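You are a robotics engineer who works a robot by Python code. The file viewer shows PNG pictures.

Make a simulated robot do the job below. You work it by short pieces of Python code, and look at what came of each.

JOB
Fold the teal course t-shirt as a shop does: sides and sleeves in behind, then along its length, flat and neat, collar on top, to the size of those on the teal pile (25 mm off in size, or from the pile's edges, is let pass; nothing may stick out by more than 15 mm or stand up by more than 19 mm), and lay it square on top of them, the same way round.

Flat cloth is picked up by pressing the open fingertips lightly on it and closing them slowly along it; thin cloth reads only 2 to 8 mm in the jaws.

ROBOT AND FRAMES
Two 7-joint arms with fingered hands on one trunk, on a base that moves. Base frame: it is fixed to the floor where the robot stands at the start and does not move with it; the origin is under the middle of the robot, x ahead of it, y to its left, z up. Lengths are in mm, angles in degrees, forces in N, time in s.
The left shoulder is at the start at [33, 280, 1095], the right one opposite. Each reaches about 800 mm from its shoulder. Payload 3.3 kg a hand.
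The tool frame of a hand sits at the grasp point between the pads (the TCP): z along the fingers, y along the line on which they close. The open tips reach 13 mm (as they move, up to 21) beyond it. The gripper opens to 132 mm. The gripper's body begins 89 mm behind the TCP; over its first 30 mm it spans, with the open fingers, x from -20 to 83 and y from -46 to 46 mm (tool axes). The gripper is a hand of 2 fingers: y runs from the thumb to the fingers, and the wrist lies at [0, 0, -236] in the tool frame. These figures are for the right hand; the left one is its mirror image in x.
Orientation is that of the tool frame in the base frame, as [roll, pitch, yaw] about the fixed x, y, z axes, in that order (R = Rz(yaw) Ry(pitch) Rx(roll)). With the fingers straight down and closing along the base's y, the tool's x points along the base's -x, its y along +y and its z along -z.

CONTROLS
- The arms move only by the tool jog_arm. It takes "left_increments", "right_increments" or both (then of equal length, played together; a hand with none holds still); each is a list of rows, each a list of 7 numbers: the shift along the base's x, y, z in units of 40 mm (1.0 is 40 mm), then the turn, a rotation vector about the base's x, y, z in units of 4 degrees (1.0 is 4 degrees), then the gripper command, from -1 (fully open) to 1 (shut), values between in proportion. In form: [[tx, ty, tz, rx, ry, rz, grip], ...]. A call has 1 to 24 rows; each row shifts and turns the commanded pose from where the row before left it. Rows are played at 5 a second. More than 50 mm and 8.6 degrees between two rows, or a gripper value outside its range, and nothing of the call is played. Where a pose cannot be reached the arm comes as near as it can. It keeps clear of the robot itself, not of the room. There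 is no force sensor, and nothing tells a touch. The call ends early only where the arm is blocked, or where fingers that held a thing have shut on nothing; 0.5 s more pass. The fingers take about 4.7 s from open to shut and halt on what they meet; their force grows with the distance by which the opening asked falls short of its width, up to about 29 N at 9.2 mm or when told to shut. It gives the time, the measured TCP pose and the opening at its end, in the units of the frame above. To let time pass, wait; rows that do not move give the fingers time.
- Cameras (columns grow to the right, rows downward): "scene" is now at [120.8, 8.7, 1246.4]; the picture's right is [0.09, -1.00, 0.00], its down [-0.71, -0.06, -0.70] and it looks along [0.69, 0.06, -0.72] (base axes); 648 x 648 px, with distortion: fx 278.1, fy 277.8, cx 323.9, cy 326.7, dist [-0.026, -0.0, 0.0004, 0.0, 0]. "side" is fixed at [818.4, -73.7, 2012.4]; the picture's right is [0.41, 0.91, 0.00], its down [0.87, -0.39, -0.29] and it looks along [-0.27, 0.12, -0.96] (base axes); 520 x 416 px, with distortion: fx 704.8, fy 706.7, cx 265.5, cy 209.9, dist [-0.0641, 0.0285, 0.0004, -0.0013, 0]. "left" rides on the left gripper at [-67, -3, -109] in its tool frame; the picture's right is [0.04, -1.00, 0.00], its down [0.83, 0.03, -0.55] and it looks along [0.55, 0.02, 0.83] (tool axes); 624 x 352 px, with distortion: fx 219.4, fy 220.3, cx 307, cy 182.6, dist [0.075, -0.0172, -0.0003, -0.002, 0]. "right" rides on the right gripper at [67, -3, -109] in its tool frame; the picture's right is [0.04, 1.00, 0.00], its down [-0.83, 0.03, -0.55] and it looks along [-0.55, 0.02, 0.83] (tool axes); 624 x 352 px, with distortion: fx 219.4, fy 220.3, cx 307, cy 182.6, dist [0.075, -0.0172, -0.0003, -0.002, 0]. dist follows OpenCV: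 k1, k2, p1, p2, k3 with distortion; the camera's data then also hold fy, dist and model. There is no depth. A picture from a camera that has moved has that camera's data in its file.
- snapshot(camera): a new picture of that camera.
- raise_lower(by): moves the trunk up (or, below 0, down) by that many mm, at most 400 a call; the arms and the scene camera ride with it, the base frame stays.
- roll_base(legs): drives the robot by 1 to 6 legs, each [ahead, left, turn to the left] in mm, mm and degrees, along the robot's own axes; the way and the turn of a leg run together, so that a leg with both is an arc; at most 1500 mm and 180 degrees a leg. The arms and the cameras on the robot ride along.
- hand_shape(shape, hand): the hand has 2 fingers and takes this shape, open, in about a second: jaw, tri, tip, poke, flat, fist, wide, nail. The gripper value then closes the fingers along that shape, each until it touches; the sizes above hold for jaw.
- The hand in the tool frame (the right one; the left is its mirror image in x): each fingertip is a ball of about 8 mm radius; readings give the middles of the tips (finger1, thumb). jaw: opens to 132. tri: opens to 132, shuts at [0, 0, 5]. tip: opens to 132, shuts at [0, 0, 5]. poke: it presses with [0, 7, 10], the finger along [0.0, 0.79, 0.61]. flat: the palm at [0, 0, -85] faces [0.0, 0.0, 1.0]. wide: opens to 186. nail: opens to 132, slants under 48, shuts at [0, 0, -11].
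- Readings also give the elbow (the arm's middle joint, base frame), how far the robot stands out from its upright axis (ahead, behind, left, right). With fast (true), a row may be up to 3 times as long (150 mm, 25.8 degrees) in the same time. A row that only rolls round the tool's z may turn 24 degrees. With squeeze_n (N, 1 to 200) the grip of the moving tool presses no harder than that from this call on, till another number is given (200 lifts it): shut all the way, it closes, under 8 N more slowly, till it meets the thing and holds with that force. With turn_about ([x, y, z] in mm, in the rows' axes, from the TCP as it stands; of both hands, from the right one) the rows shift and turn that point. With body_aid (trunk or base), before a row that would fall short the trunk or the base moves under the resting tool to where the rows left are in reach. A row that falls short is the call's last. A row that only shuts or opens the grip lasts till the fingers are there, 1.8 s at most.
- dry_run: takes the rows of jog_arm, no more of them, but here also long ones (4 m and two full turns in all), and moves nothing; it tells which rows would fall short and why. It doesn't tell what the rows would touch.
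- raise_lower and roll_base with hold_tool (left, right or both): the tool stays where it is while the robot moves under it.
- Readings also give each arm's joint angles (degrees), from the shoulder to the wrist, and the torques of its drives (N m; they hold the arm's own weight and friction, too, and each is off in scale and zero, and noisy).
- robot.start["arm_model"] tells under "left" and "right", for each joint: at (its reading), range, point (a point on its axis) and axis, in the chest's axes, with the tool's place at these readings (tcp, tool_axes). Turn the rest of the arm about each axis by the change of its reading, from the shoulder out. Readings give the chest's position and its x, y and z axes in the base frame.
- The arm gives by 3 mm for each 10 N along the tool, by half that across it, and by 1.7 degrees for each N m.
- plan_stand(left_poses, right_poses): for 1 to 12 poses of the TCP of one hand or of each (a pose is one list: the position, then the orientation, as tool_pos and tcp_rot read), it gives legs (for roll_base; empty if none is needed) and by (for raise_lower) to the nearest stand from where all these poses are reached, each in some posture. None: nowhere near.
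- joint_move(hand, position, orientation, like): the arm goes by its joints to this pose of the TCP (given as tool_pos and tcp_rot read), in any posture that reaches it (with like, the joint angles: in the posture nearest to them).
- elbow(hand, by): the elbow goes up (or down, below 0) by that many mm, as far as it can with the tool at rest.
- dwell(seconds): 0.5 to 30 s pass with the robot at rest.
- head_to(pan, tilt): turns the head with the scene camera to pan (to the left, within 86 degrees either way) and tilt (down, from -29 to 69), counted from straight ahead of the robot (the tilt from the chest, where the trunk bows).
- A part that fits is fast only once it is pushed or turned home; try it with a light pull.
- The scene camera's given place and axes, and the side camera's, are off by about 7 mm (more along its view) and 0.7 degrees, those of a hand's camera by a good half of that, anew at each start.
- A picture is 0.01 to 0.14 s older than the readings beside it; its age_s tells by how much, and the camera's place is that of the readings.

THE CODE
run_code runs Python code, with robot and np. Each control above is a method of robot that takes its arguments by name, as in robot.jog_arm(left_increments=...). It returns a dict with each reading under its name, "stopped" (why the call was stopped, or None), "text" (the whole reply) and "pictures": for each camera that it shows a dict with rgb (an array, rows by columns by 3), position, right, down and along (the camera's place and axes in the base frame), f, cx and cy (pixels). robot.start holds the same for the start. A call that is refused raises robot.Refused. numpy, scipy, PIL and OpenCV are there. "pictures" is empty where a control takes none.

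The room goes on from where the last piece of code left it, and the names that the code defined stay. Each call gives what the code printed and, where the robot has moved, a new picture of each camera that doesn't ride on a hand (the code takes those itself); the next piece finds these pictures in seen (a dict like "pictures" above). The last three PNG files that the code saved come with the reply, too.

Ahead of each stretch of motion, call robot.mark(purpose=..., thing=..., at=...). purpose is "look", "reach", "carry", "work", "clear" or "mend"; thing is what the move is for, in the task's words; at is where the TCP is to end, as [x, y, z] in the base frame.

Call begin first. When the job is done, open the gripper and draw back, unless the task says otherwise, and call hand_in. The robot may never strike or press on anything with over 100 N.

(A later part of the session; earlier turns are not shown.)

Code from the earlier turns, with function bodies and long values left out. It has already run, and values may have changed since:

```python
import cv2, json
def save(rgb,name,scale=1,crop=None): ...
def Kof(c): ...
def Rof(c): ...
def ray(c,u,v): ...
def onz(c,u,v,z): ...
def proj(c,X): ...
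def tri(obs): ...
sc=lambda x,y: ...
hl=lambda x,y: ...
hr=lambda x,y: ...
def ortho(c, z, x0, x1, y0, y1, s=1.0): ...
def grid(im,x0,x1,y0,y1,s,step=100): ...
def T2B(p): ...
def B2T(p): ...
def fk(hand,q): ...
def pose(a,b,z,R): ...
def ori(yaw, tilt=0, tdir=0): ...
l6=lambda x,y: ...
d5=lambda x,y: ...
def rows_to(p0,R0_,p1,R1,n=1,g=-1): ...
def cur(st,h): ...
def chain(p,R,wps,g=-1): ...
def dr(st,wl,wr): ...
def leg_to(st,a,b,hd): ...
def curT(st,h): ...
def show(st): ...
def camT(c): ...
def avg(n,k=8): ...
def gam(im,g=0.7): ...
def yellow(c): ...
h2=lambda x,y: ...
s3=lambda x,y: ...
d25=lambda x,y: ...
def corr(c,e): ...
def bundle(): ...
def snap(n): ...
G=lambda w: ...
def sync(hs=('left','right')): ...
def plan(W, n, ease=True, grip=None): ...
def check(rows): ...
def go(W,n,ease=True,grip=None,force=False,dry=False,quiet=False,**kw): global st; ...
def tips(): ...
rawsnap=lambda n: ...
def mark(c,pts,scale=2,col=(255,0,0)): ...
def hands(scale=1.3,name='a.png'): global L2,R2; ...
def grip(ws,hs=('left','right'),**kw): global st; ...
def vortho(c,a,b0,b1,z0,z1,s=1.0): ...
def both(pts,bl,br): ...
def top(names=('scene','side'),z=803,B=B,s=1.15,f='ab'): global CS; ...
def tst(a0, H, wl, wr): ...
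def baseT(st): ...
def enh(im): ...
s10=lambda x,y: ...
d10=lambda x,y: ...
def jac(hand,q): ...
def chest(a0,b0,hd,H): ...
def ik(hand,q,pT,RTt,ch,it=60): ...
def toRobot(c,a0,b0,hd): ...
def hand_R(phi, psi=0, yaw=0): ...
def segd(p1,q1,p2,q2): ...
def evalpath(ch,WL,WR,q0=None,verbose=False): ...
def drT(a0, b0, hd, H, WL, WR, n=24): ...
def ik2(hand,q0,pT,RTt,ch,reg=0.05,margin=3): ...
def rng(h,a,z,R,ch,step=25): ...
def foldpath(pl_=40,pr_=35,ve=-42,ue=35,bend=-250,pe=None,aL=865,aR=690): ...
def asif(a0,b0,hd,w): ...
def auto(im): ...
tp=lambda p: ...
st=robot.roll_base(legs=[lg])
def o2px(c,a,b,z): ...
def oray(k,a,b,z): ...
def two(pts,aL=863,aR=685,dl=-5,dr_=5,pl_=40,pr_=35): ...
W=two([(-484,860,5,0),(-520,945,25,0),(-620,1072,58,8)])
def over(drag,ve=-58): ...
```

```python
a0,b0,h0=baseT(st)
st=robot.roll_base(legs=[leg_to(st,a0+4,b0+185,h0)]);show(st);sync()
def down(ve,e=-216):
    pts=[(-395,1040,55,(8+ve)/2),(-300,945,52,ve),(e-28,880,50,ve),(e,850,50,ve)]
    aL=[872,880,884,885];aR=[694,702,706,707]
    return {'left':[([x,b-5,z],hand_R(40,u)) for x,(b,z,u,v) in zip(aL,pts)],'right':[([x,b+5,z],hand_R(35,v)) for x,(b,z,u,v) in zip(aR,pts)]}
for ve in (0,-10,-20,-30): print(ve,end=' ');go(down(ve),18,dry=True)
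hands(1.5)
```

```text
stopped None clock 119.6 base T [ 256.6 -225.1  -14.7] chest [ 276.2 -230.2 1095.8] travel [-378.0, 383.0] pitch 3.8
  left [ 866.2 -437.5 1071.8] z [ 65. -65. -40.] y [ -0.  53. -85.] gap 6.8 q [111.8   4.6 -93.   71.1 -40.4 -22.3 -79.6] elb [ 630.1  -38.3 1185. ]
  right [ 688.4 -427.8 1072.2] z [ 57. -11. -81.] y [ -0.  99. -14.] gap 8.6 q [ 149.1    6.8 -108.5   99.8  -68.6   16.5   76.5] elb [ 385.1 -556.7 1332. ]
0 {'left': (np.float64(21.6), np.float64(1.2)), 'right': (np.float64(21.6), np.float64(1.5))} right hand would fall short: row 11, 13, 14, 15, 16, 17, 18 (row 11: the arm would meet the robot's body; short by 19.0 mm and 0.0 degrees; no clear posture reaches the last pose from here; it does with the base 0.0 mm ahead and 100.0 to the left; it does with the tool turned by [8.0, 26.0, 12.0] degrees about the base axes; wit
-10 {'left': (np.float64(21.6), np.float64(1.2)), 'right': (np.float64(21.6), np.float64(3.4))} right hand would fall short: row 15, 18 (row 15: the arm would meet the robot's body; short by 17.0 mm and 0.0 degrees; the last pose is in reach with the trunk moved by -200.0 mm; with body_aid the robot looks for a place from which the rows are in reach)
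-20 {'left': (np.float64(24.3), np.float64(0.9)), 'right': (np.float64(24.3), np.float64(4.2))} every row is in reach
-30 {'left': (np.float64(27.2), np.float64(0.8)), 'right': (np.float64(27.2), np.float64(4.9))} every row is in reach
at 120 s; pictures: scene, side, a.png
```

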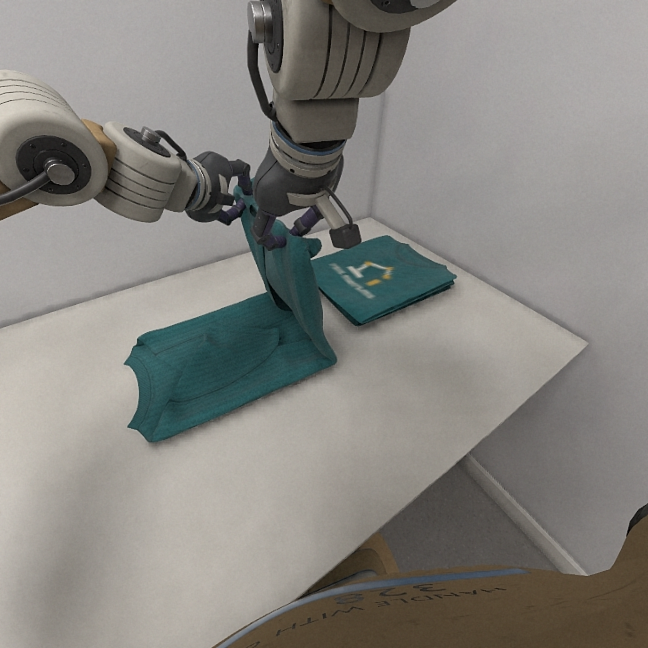

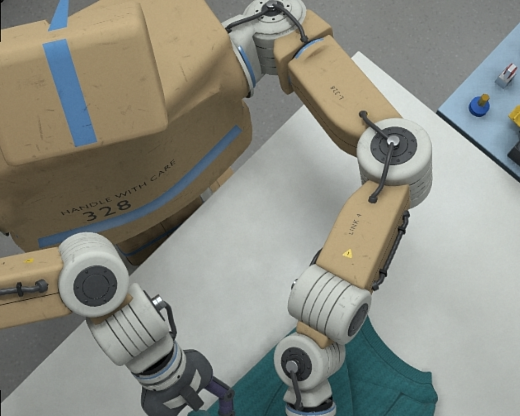

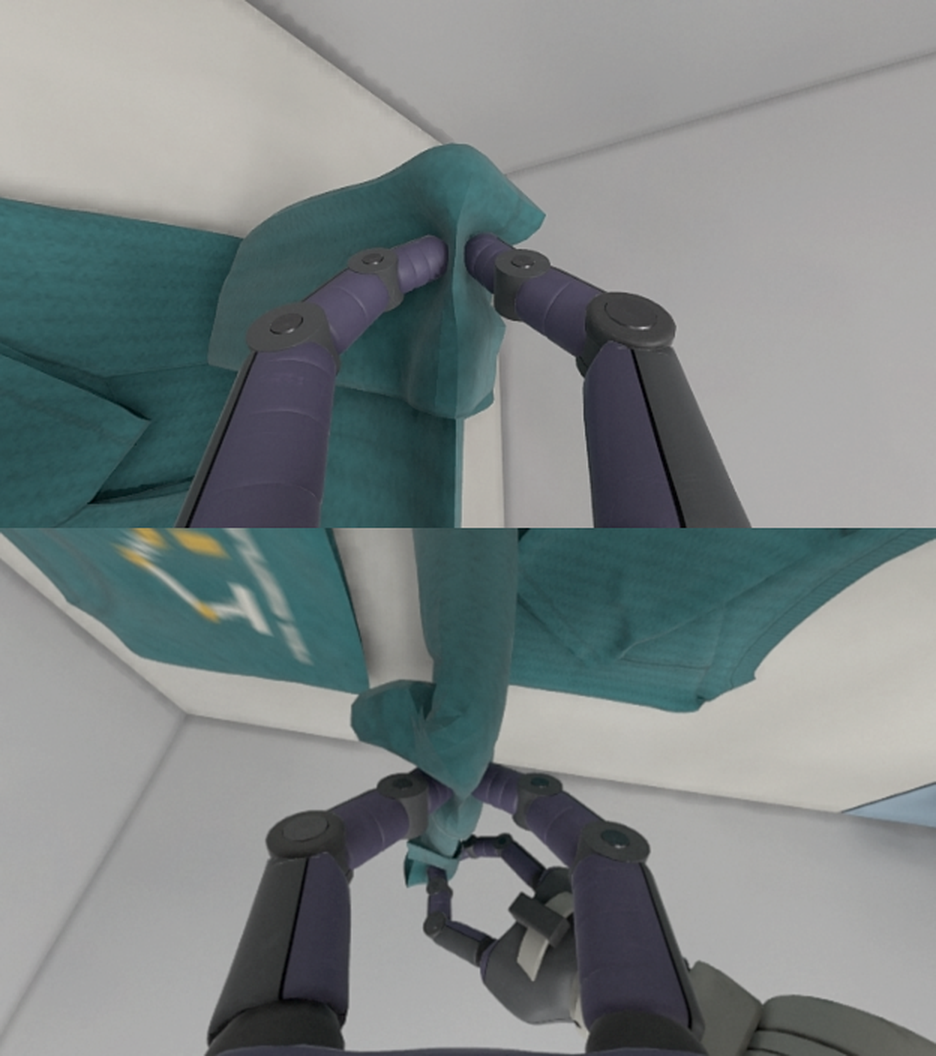

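```python
go(down(-22,-224),20);tips()
B2=(600,1000,-620,-40)
S2=avg('scene',4);D2=avg('side',3)
save(np.vstack([grid(gam(ortho(c,810,*B2,s=1.8)),*B2,1.8,50) for c in (S2,D2)]),'b.png');hands(2)
```

```text
{'left': (np.float64(21.6), np.float64(0.8)), 'right': (np.float64(21.5), np.float64(4.0))} every row is in reach
stopped None clock 125.4 base T [ 257.2 -223.2  -14.7] chest [ 276.7 -228.4 1097. ] travel [-378.0, 383.0] pitch 3.8
  left [ 885.  -228.5  850.9] z [ 64. -59. -49.] y [  0.  64. -77.] gap 6.8 q [  91.8   40.2 -110.5   98.6   -9.6  -28.3 -106.9] elb [ 635.7  138.6 1080. ]
  right [ 707.  -217.9  849.9] z [ 57.  31. -76.] y [ 0. 93. 37.] gap 8.2 q [ 111.4  -11.6 -111.4   94.   -45.5  -20.8   97.4] elb [ 501.6 -492.1 1173. ]
  left tool [[0.1, 12.1, 4.2], [-0.5, -7.8, 4.3]] T [[887.6, -223.2, 839.5], [888.1, -235.7, 855.0]] off cmd [-0.   0.5  0.9] tq [9.03, -1.0, 7.87, 1.21, 1.72, -0.16, -0.02]
  right tool [[0.0, 11.2, 4.5], [-0.4, -8.6, 4.3]] T [[709.6, -206.1, 850.7], [709.7, -224.6, 843.6]] off cmd [-0.   1.1 -0.1] tq [12.58, 3.09, 5.21, -1.89, 0.62, -0.36, -0.03]
at 125 s; pictures: scene, side, b.png, a.png
```

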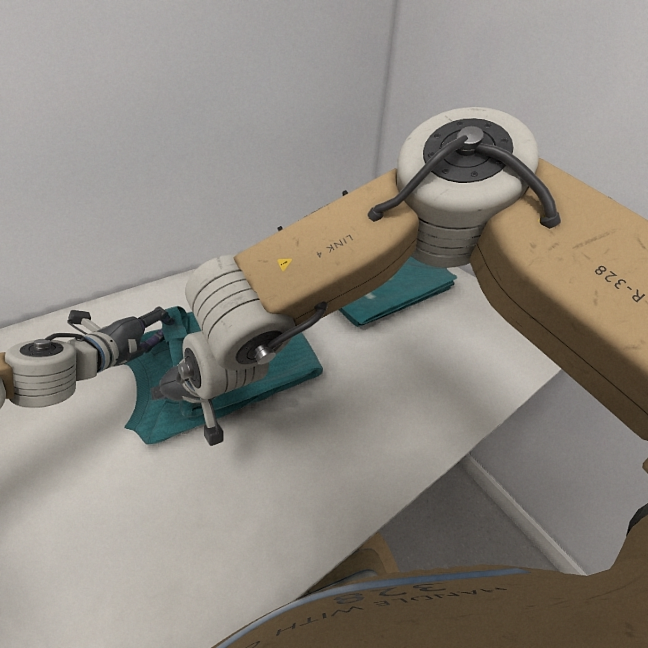

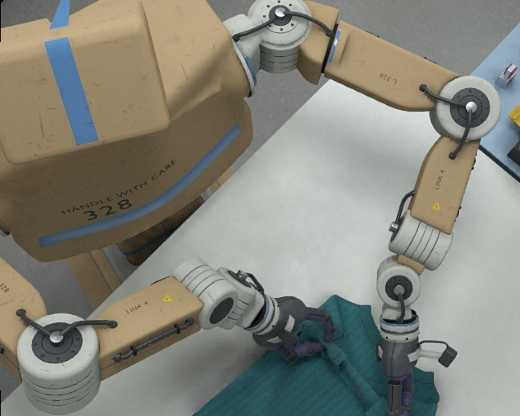

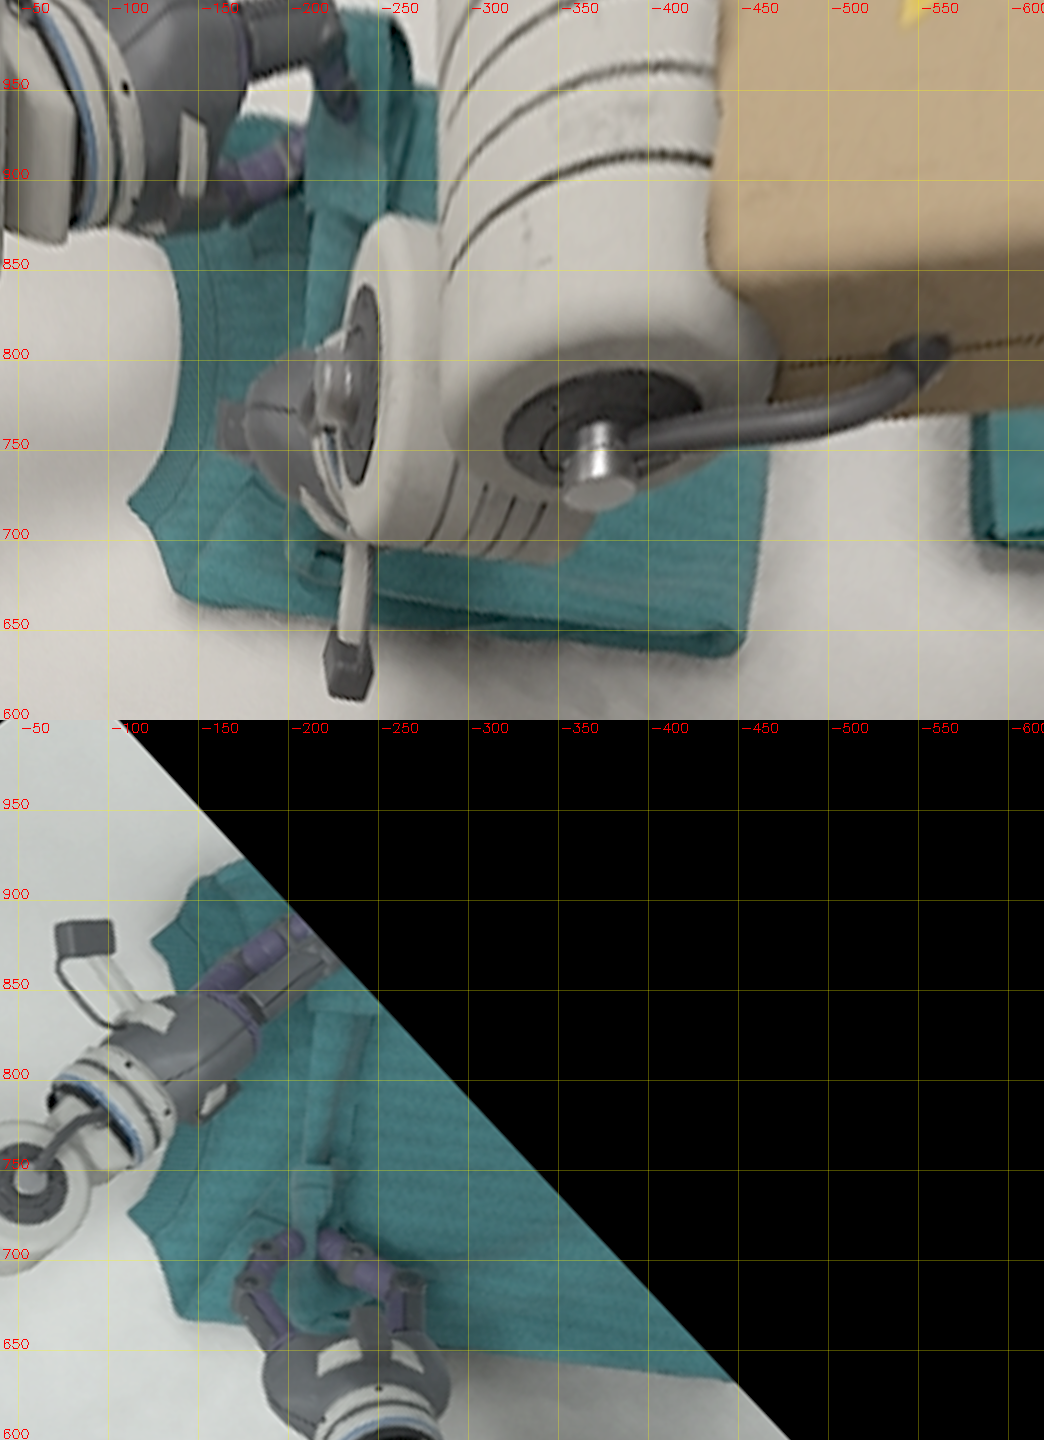

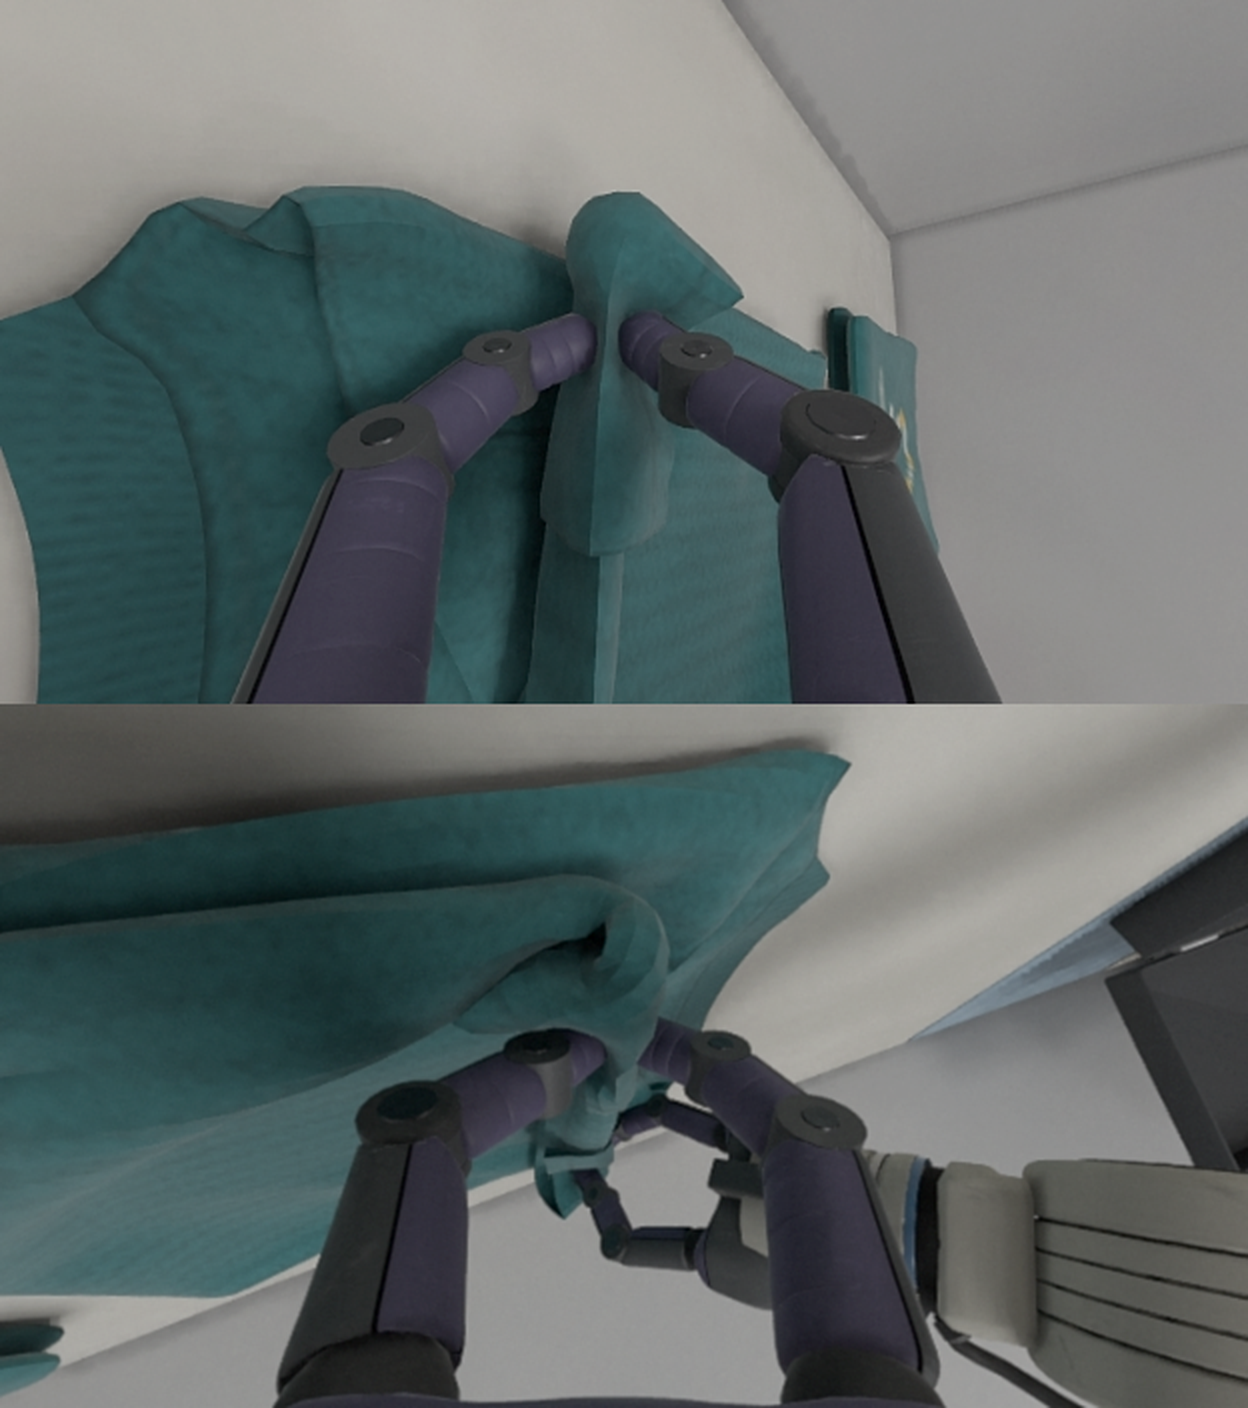

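```python
robot.mark(purpose='clear',thing='teal t-shirt: length fold',at=list(T2B([880,-200,930])))
W={'left':[([885,-224,866],hand_R(40,50))],'right':[([707,-203,858],hand_R(35,-27))]}
go(W,8,ease=False,grip={'left':G(50),'right':G(50)},quiet=True)
hands(1.5,'b.png')
W={'left':[([883,-195,885],hand_R(40,45)),([880,-195,935],hand_R(40,30))],'right':[([704,-208,885],hand_R(35,-27)),([700,-240,935],hand_R(35,-18))]}
go(W,10);tips();hands(2)
```

```text
{'left': (np.float64(12.9), np.float64(2.6)), 'right': (np.float64(10.8), np.float64(1.6))} every row is in reach
stopped None clock 130.5 base T [ 257.  -223.4  -14.7] chest [ 276.6 -228.5 1095.8] travel [-378.0, 383.0] pitch 3.8
  left [ 880.  -193.7  935.1] z [ 64. -39. -66.] y [  0.  86. -50.] gap 50.0 q [ 113.2   35.6 -106.7  101.8  -49.3  -22.4  -91.9] elb [ 632.5  118.3 1172. ]
  right [ 699.5 -239.3  934.8] z [ 57.  25. -78.] y [-0. 95. 31.] gap 50.2 q [ 124.1   -7.8 -103.2   97.8  -54.9   -9.3  100.5] elb [ 477.2 -503.5 1235. ]
  left tool [[-0.9, 33.3, 4.9], [-0.7, -34.2, 5.7]] T [[883.9, -166.5, 915.6], [884.1, -225.3, 948.9]] off cmd [-0.   1.3  0.1] tq [8.78, -1.64, 7.58, -0.2, 1.12, -0.41, -0.03]
  right tool [[0.3, 33.3, 4.4], [-0.3, -34.2, 5.1]] T [[701.7, -206.5, 941.4], [702.7, -270.7, 920.5]] off cmd [-0.5  0.7 -0.2] tq [11.44, 4.82, 4.62, -2.66, 0.3, -0.5, -0.04]
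at 131 s; pictures: scene, side, b.png, a.png
```

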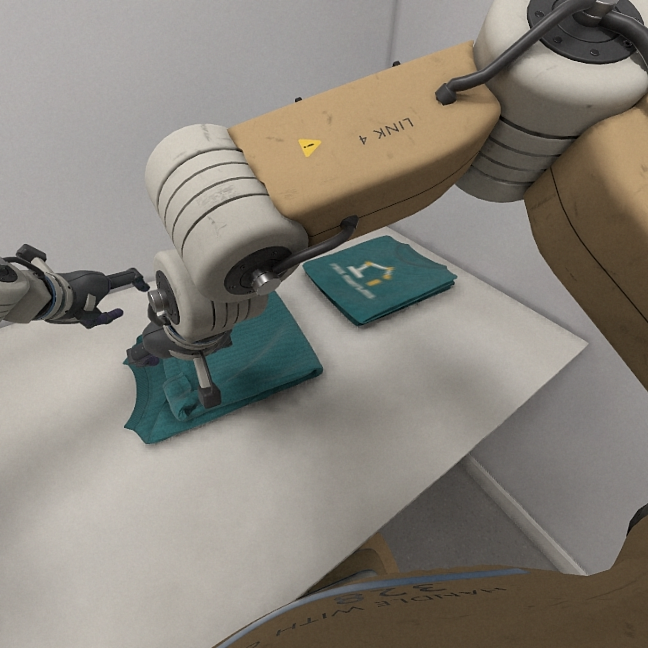

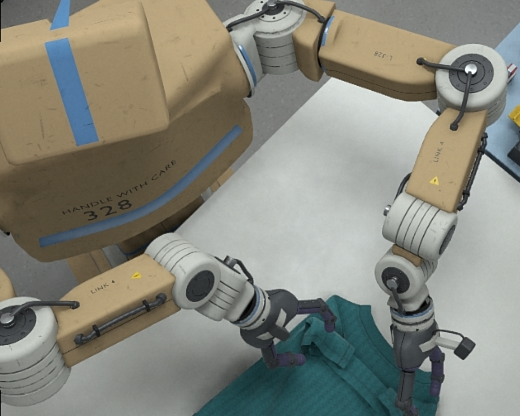

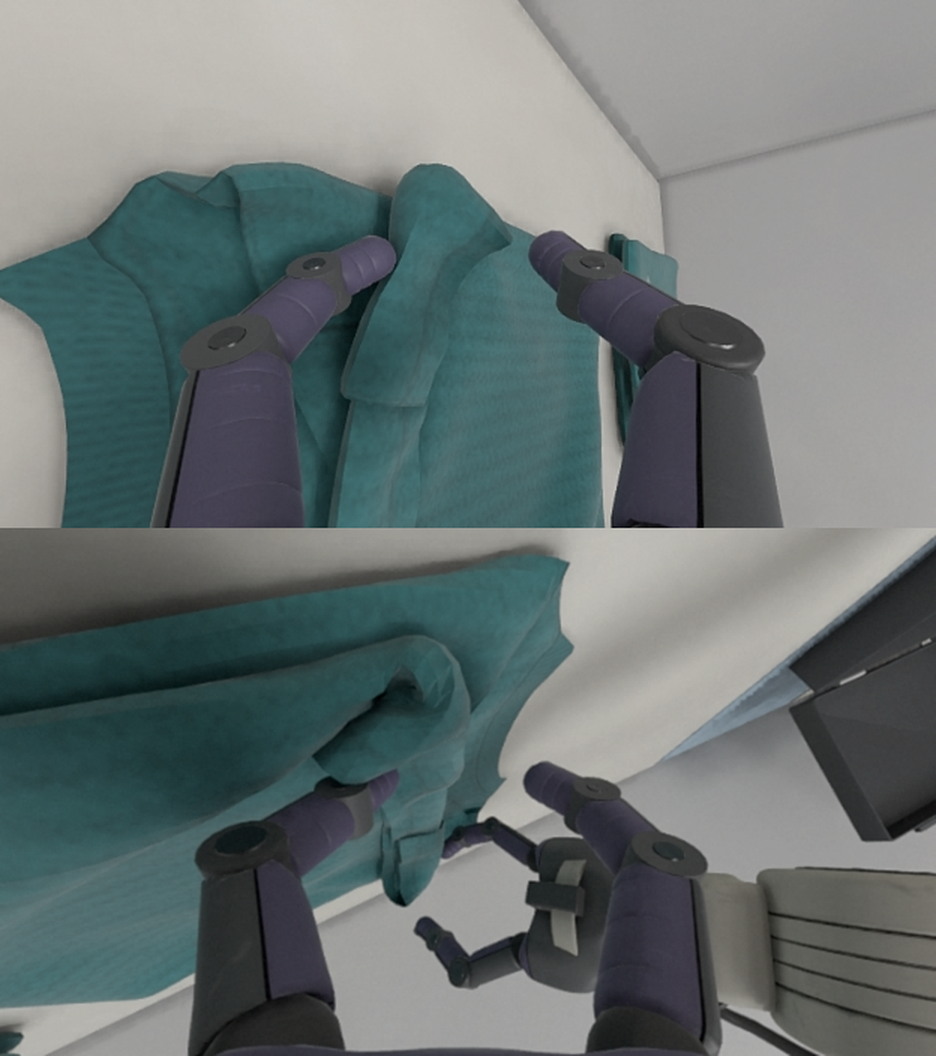

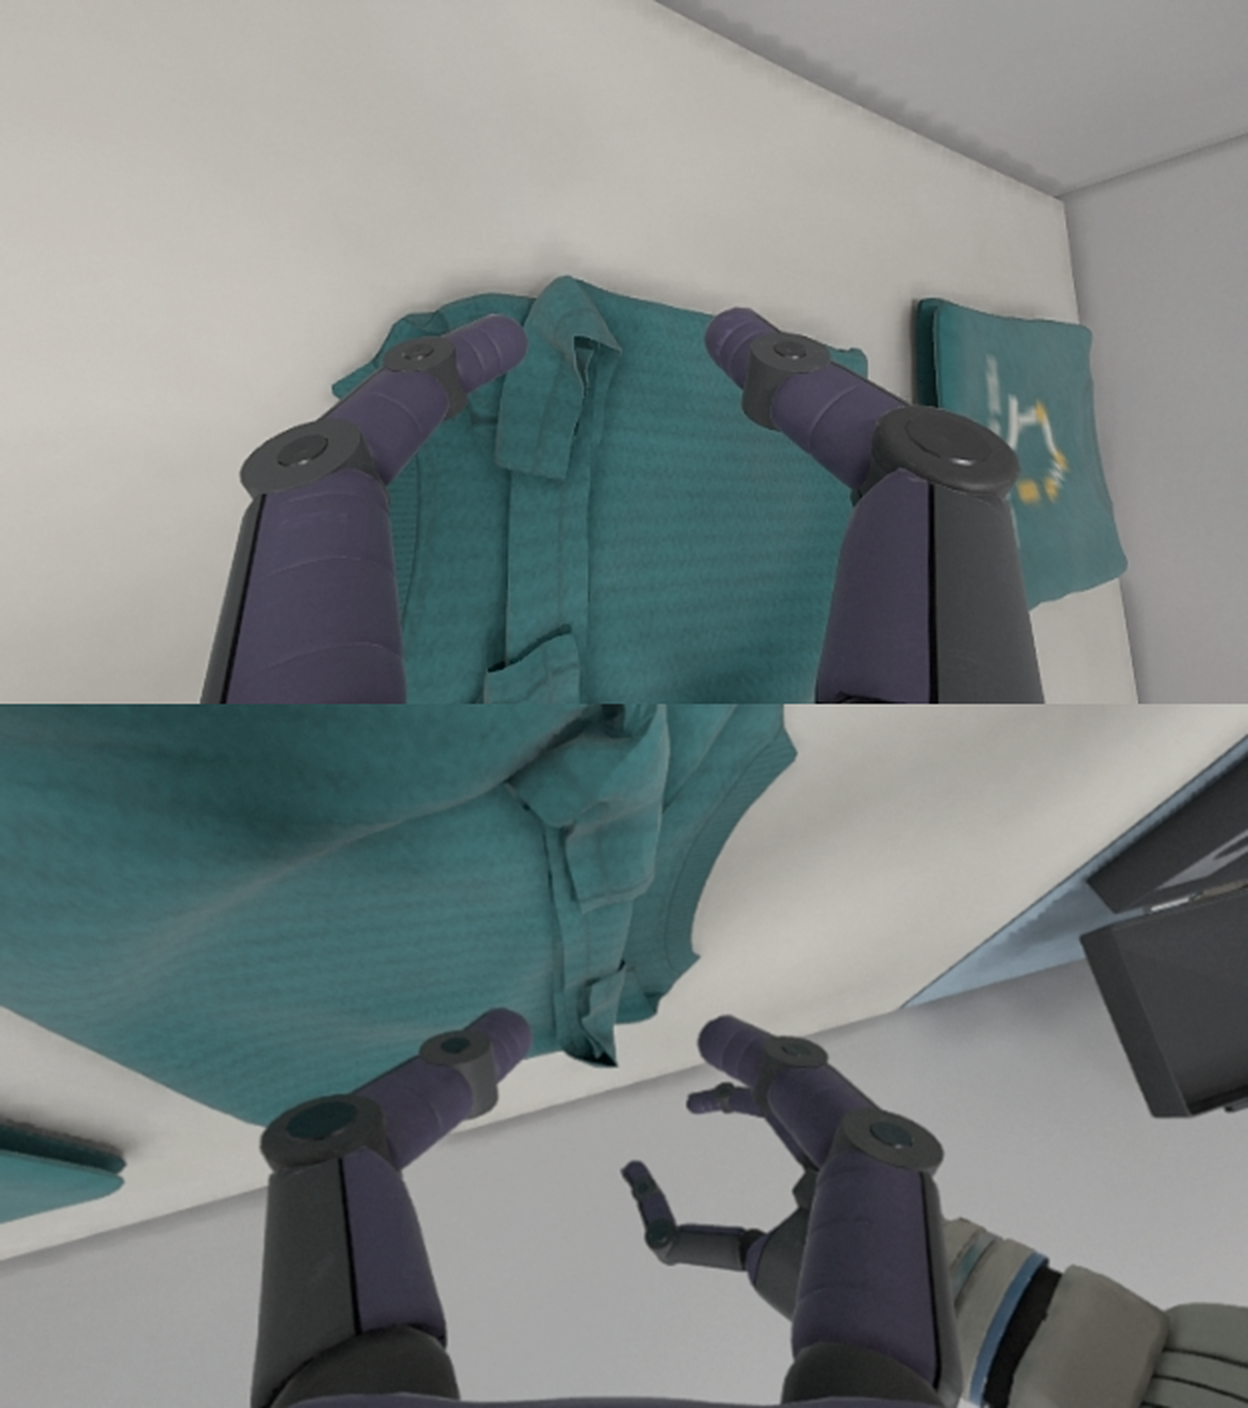

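```python
L2=avg('left',6);R2=avg('right',6);S2=avg('scene',6);D2=avg('side',6)
save(auto(L2['rgb'][125:352,200:340]),'a.png',5)
save(auto(R2['rgb'][0:200,220:400]),'b.png',6)
save(np.hstack([cv2.resize(auto(S2['rgb'][360:450,125:235]),None,fx=8,fy=8,interpolation=cv2.INTER_CUBIC),cv2.resize(auto(D2['rgb'][296:416,280:420]),None,fx=6,fy=6,interpolation=cv2.INTER_CUBIC)]),'c.png')
```

```text
at 131 s; pictures: a.png, b.png, c.png
```

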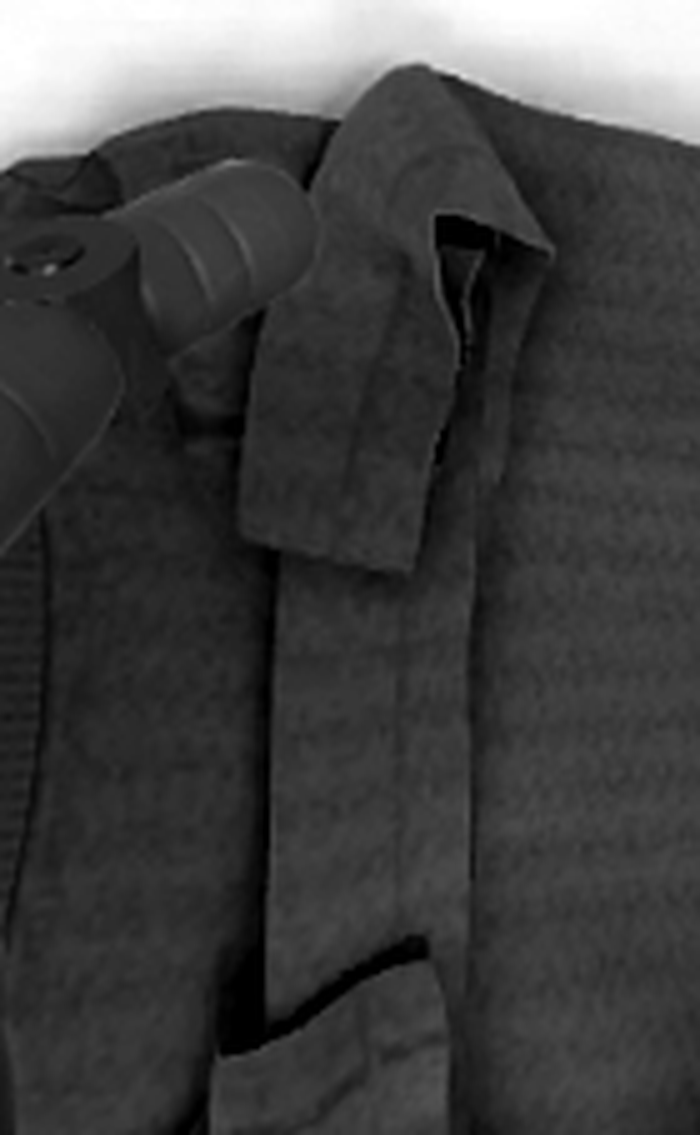

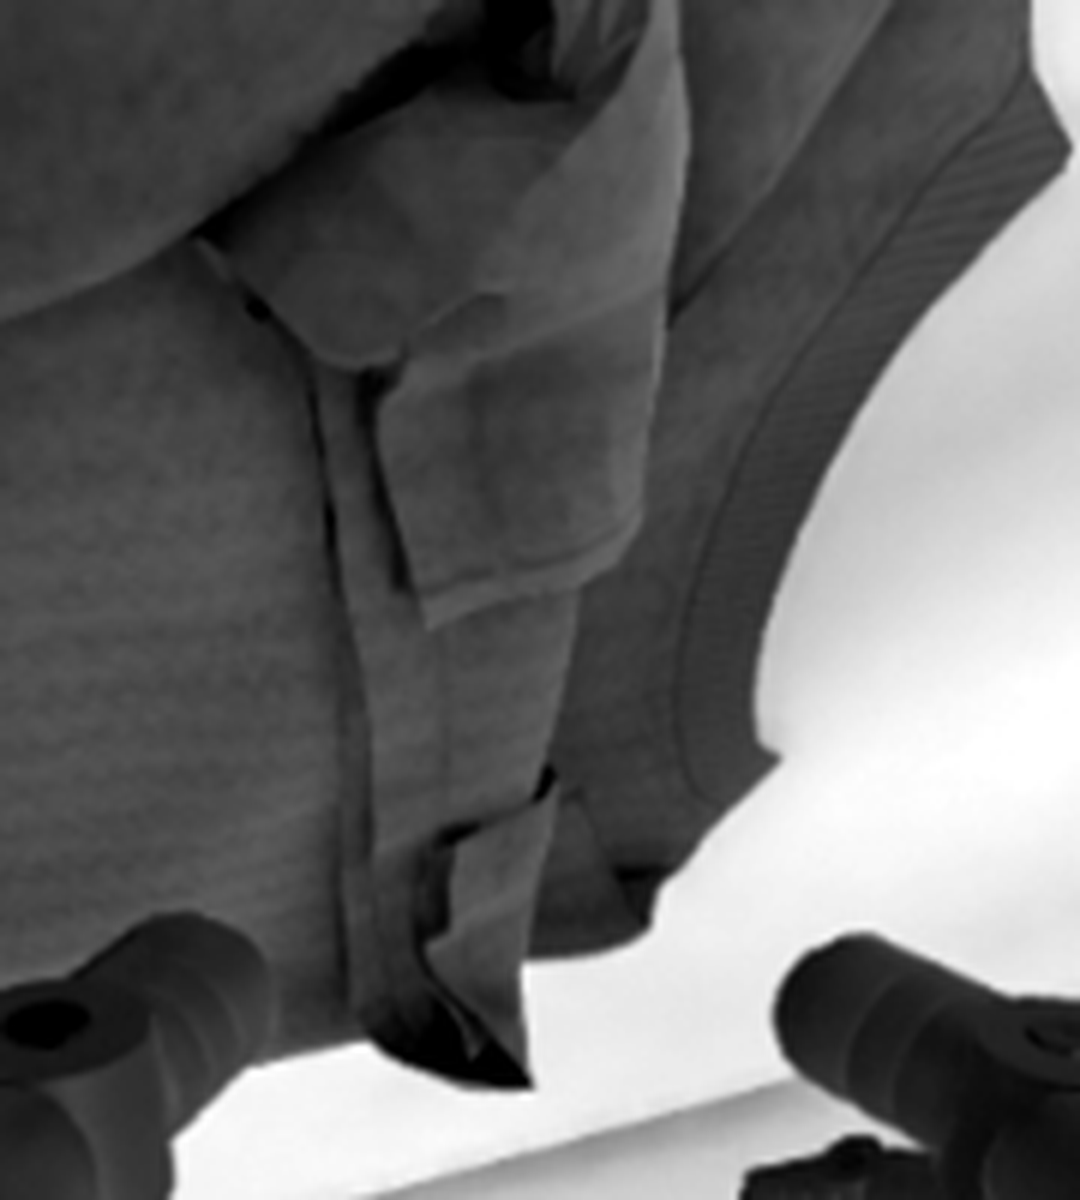

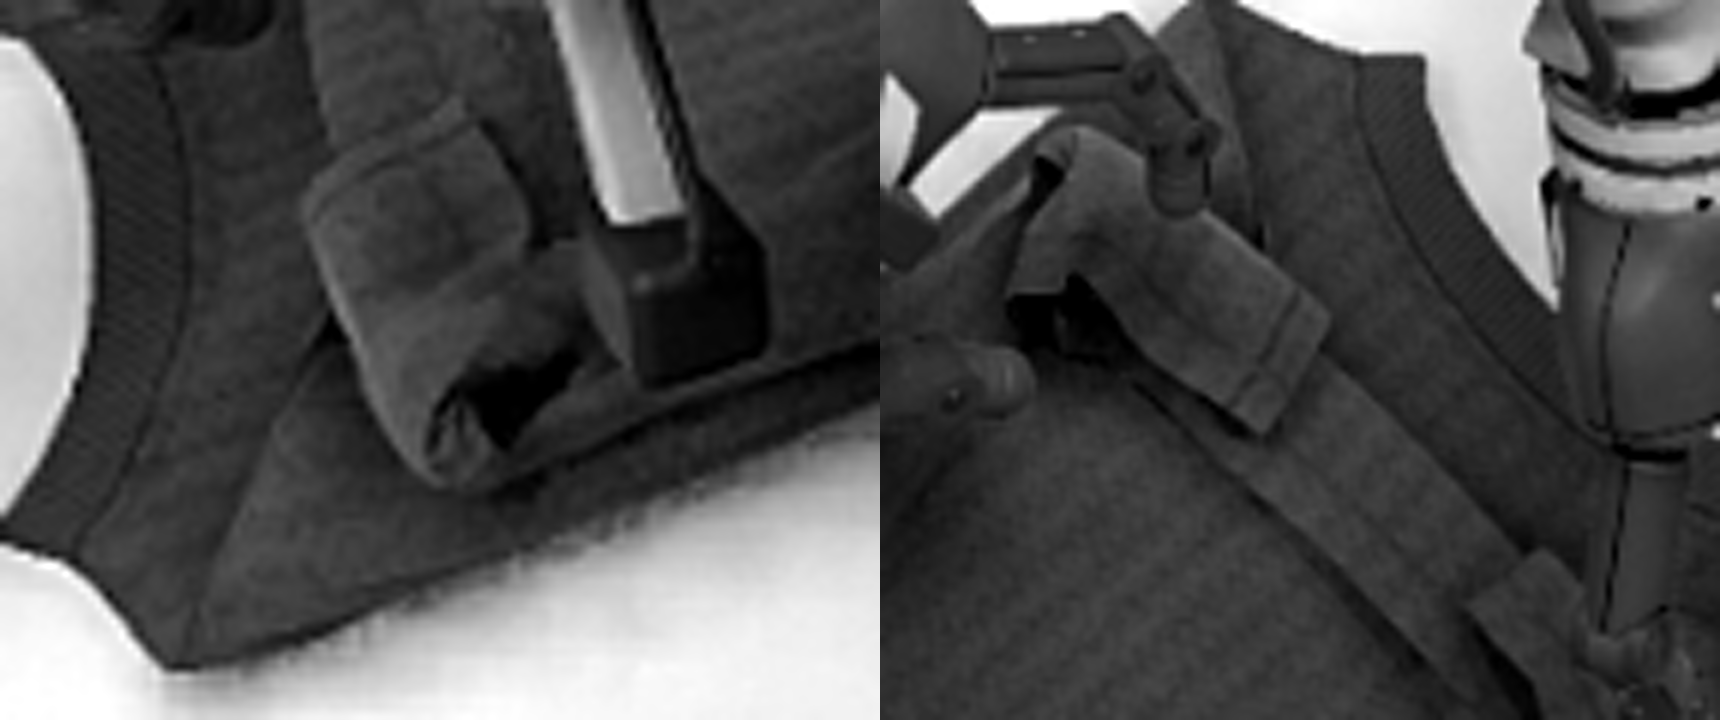

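```python
l5=lambda x,y:(L2,200+x/5-.5,125+y/5-.5);r6=lambda x,y:(R2,220+x/6-.5,y/6-.5);s8=lambda x,y:(S2,125+x/8-.5,360+y/8-.5);d6=lambda x,y:(D2,280+(x-880)/6-.5,296+y/6-.5)
for nm,o in {'far flap corner':[l5(413,572),r6(456,842),d6(1464,603)],'near flap corner':[l5(432,955),r6(430,630),s8(458,98),d6(1265,436)],
 'far corner':[l5(553,255),r6(368,1020)],'far cone top':[l5(435,215),r6(533,1087)],'near corner':[r6(200,238),d6(1005,298)],
 'near flap roll':[l5(218,1055),r6(625,555),d6(1330,322)],'far flap roll':[l5(240,537),r6(555,790),d6(1540,548)],'collar tip':[r6(1072,150),d6(1424,57)]}.items(): print(nm,tri(o))
# dense height by plane sweep
def sweep(cs,B,zs,s=1.0,win=15):
    G_=[]
    for z in zs:
        ims=[]
        for c in cs:
            o=ortho(c,z,*B,s=s).astype(np.float32);g=np.log(o.sum(2)+10);g=cv2.GaussianBlur(g,(0,0),.9*s)-cv2.GaussianBlur(g,(0,0),5*s);ims.append(g)
        sc_=0;k=0
        for i in range(len(ims)):
            for j in range(i):
                f=lambda x:cv2.GaussianBlur(x,(0,0),win*s/2.5)
                sc_=sc_+f(ims[i]*ims[j])/np.sqrt(f(ims[i]**2)*f(ims[j]**2)+1e-12);k+=1
        G_.append(sc_/k)
    G_=np.array(G_);return np.array(zs)[G_.argmax(0)],G_.max(0)
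Bs=(640,950,-340,-120)
Hh,Q=sweep([L2,R2],Bs,np.arange(798,860,1.),1.0,28)
for a in range(920,660,-20):
    print(a,' '.join(('%3d'%(Hh[950-a,-120-b]-800) if Q[950-a,-120-b]>.35 else '  .') for b in range(-140,-335,-15)))
print('   ',' '.join('%3d'%-b for b in range(-140,-335,-15)))
```

```text
far flap corner (array([ 832.1, -219.8,  830.1]), [0.9, 0.7, 0.3])
near flap corner (array([ 762.9, -223.3,  831.6]), [0.7, 0.4, 0.6, 0.4])
far corner (array([ 895.7, -247.5,  837.1]), [2.1, 2.1])
far cone top (array([ 897.3, -210.1,  865.3]), [0.3, 0.3])
near corner (array([ 685.9, -247. ,  841.2]), [1.1, 1.1])
near flap roll (array([ 756.3, -187.3,  829.8]), [1.8, 1.5, 1.2])
far flap roll (array([ 839.9, -191.5,  816.8]), [1.7, 1.0, 1.5])
collar tip (array([ 726.2, -108.1,  802. ]), [0.4, 0.4])
920   7   .  21   .   .   .   .   .  24  24   .   .   .
900   5   6   .   .   .   .   .   .   .   .   .   .   .
880   4   5   .  16  17   .   .   .   .   .   .   .   .
860   .   .   .   .   .  35  34   9   .   .   .   .   .
840   .   .   .  20  20  29  47  46   .   .  -1  -1  -1
820   .   .   .  21  21  47  47  25  25  18  -2  -2  -2
800   .   .   2  25  24  25  25  25  25  17  16  16  16
780   .   .   .  27  26   .  24  25  25  16  16  16  16
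760   .   .   .   .   .   .   .   .  25  16  16  16  16
740   .   .   .   .   .   .   .   .   .   .   .   .   .
720   .   .   .   .   .   .   .   .   .   .   .   .   .
700   .   .   .   .   .   .   .   .   .   .   .   .   .
680   .   .   .   .   .   .   .   .   .   .   .   .   .
    140 155 170 185 200 215 230 245 260 275 290 305 320
at 131 s; pictures: none, as the robot has not moved
```

```python
print(tri([r6(403,355),d6(1075,275)]),tri([r6(345,365),d6(1035,293)]))
oL=np.array([-0.7,-34.2,5.7]);oR=np.array([-0.3,-34.2,5.1])
def tipL(a,b,z,psi): R=hand_R(40,psi);return (np.array([a,b,z])-R@oL,R)
def tipR(a,b,z,psi): R=hand_R(35,psi);return (np.array([a,b,z])-R@oR,R)
W1={'left':[tipL(888,-280,895,-22),tipL(890,-277,849,-30)],'right':[tipR(697,-282,895,-25),tipR(696,-277,851,-30)]}
W2={'left':[tipL(892,-232,849,-30),tipL(894,-190,856,-30),tipL(897,-150,850,-28),tipL(899,-115,842,-25)],
    'right':[tipR(698,-232,851,-33),tipR(701,-188,857,-38),tipR(704,-146,851,-43),tipR(707,-110,844,-47)]}
go(W1,14,dry=True);go({h:W1[h]+W2[h] for h in W1},24,dry=True)
```

```text
(array([ 695.9, -229.1,  850.3]), [0.3, 0.3]) (array([ 691.3, -238.8,  855.5]), [2.2, 2.2])
{'left': (np.float64(18.6), np.float64(5.3)), 'right': (np.float64(18.5), np.float64(2.4))} left hand would fall short: row 11, 12, 13, 14 (row 11: the arm would meet the robot's body; short by 5.0 mm and 5.0 degrees; the last pose is in reach with the trunk moved by -100.0 mm; with body_aid the robot looks for a place from which the rows are in reach)
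{'left': (np.float64(28.0), np.float64(4.6)), 'right': (np.float64(26.8), np.float64(2.8))} left hand would fall short: row 12, 13, 14, 15 (row 12: the arm would meet the robot's body; short by 3.0 mm and 3.0 degrees; another posture of the arm reaches the last pose; with body_aid the robot looks for a place from which the rows are in reach)
at 131 s; pictures: scene, side
```

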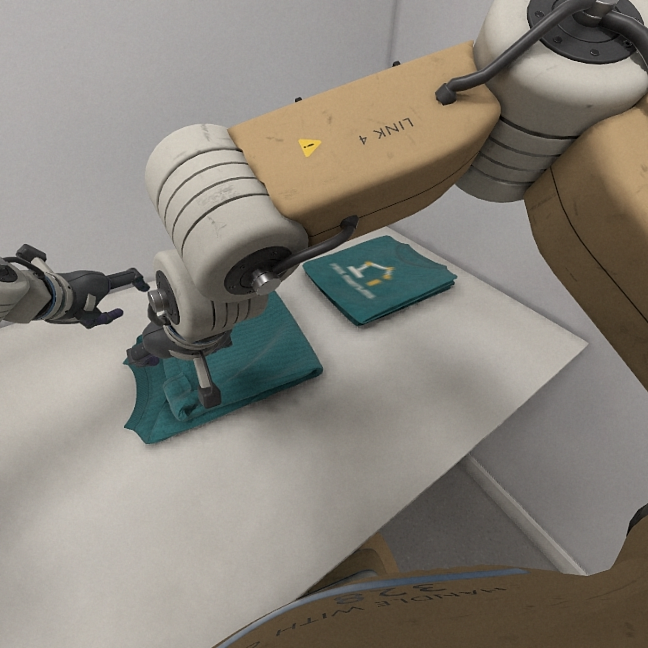

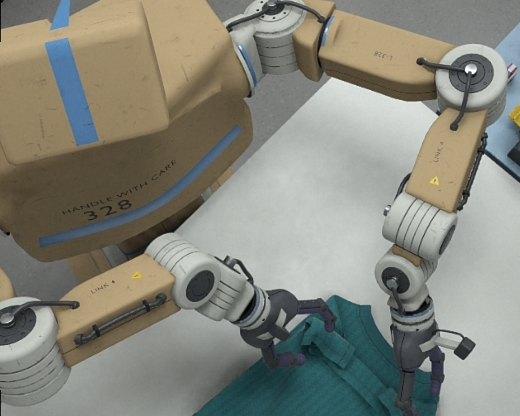

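```python
oL=np.array([-0.5,-42,5.3])
W1={'left':[tipL(888,-278,900,-12),tipL(890,-274,849,-19)],'right':[tipR(695,-280,895,-25),tipR(694,-274,848,-30)]}
W2={'left':[tipL(892,-232,849,-24),tipL(894,-190,856,-28),tipL(897,-150,850,-28),tipL(899,-115,842,-25)],
    'right':[tipR(696,-232,847,-33),tipR(700,-188,856,-38),tipR(704,-146,851,-43),tipR(707,-110,844,-47)]}
robot.mark(purpose='mend',thing='teal t-shirt: turn the rolled hem out flat',at=list(T2B(W2['left'][-1][0])))
if go({h:W1[h]+W2[h] for h in W1},24,dry=True) and go(W1,14,dry=True):
    go(W1,14,grip={'left':G(66)});tips();hands(2)
```

```text
{'left': (np.float64(25.1), np.float64(4.1)), 'right': (np.float64(24.9), np.float64(2.5))} every row is in reach
{'left': (np.float64(18.9), np.float64(4.5)), 'right': (np.float64(18.3), np.float64(2.1))} left hand would fall short: row 13 (row 13: the arm would meet the robot's body; short by 8.0 mm and 1.0 degrees; the last pose is in reach with the trunk moved by -50.0 mm; with body_aid the robot looks for a place from which the rows are in reach)
at 131 s; pictures: scene, side
```

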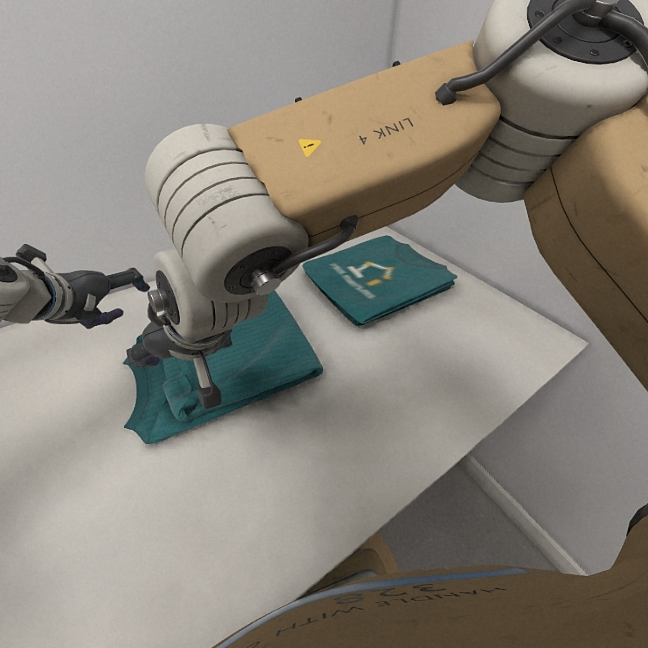

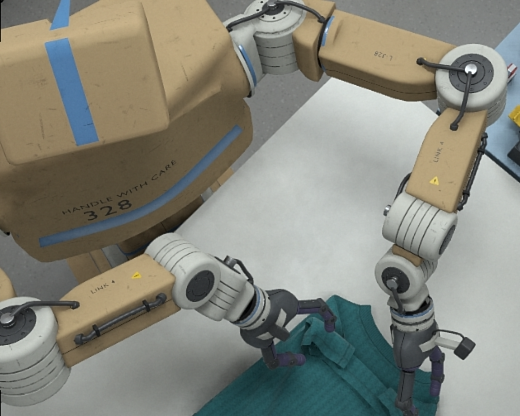

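```python
W1={'left':[tipL(888,-274,900,-8),tipL(890,-270,849,-15)],'right':[tipR(695,-280,895,-25),tipR(694,-274,848,-30)]}
if go(W1,14,dry=True):
    go(W1,14,grip={'left':G(66)});tips();hands(2)
    go(W2,14,dry=True)
```

```text
{'left': (np.float64(18.4), np.float64(4.1)), 'right': (np.float64(17.9), np.float64(1.9))} every row is in reach
{'left': (np.float64(18.4), np.float64(4.1)), 'right': (np.float64(17.9), np.float64(1.9))} every row is in reach
stopped None clock 134.4 base T [ 256.9 -224.9  -14.7] chest [ 276.6 -230.1 1095.9] travel [-378.0, 383.0] pitch 3.8
  left [ 886.7 -229.7  863.6] z [ 64.  20. -74.] y [-0. 97. 26.] gap 65.4 q [ 108.3  -12.4 -124.7   53.9  -73.5   -8.5 -103.3] elb [ 606.3 -115.  1151. ]
  right [ 690.8 -246.   868.8] z [ 57.  41. -71.] y [ 0. 86. 50.] gap 50.2 q [ 110.1    1.2 -109.   106.9  -40.7  -26.1   96.2] elb [ 498.  -556.9 1170. ]
  left tool [[-0.3, 40.9, 5.1], [0.2, -41.2, 5.9]] T [[890.2, -189.2, 870.5], [890.4, -268.4, 848.5]] off cmd [0.5 0.7 0.1] tq [10.03, 1.59, 3.35, -1.62, -0.07, -0.47, 0.02]
  right tool [[0.3, 33.3, 4.4], [-0.3, -34.2, 5.1]] T [[693.2, -215.3, 882.2], [693.9, -273.5, 848.2]] off cmd [-0.   0.4  0.2] tq [13.2, 2.2, 5.48, -1.38, 0.63, -0.43, -0.05]
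{'left': (np.float64(14.8), np.float64(2.9)), 'right': (np.float64(15.0), np.float64(1.8))} every row is in reach
at 134 s; pictures: scene, side, a.png
```

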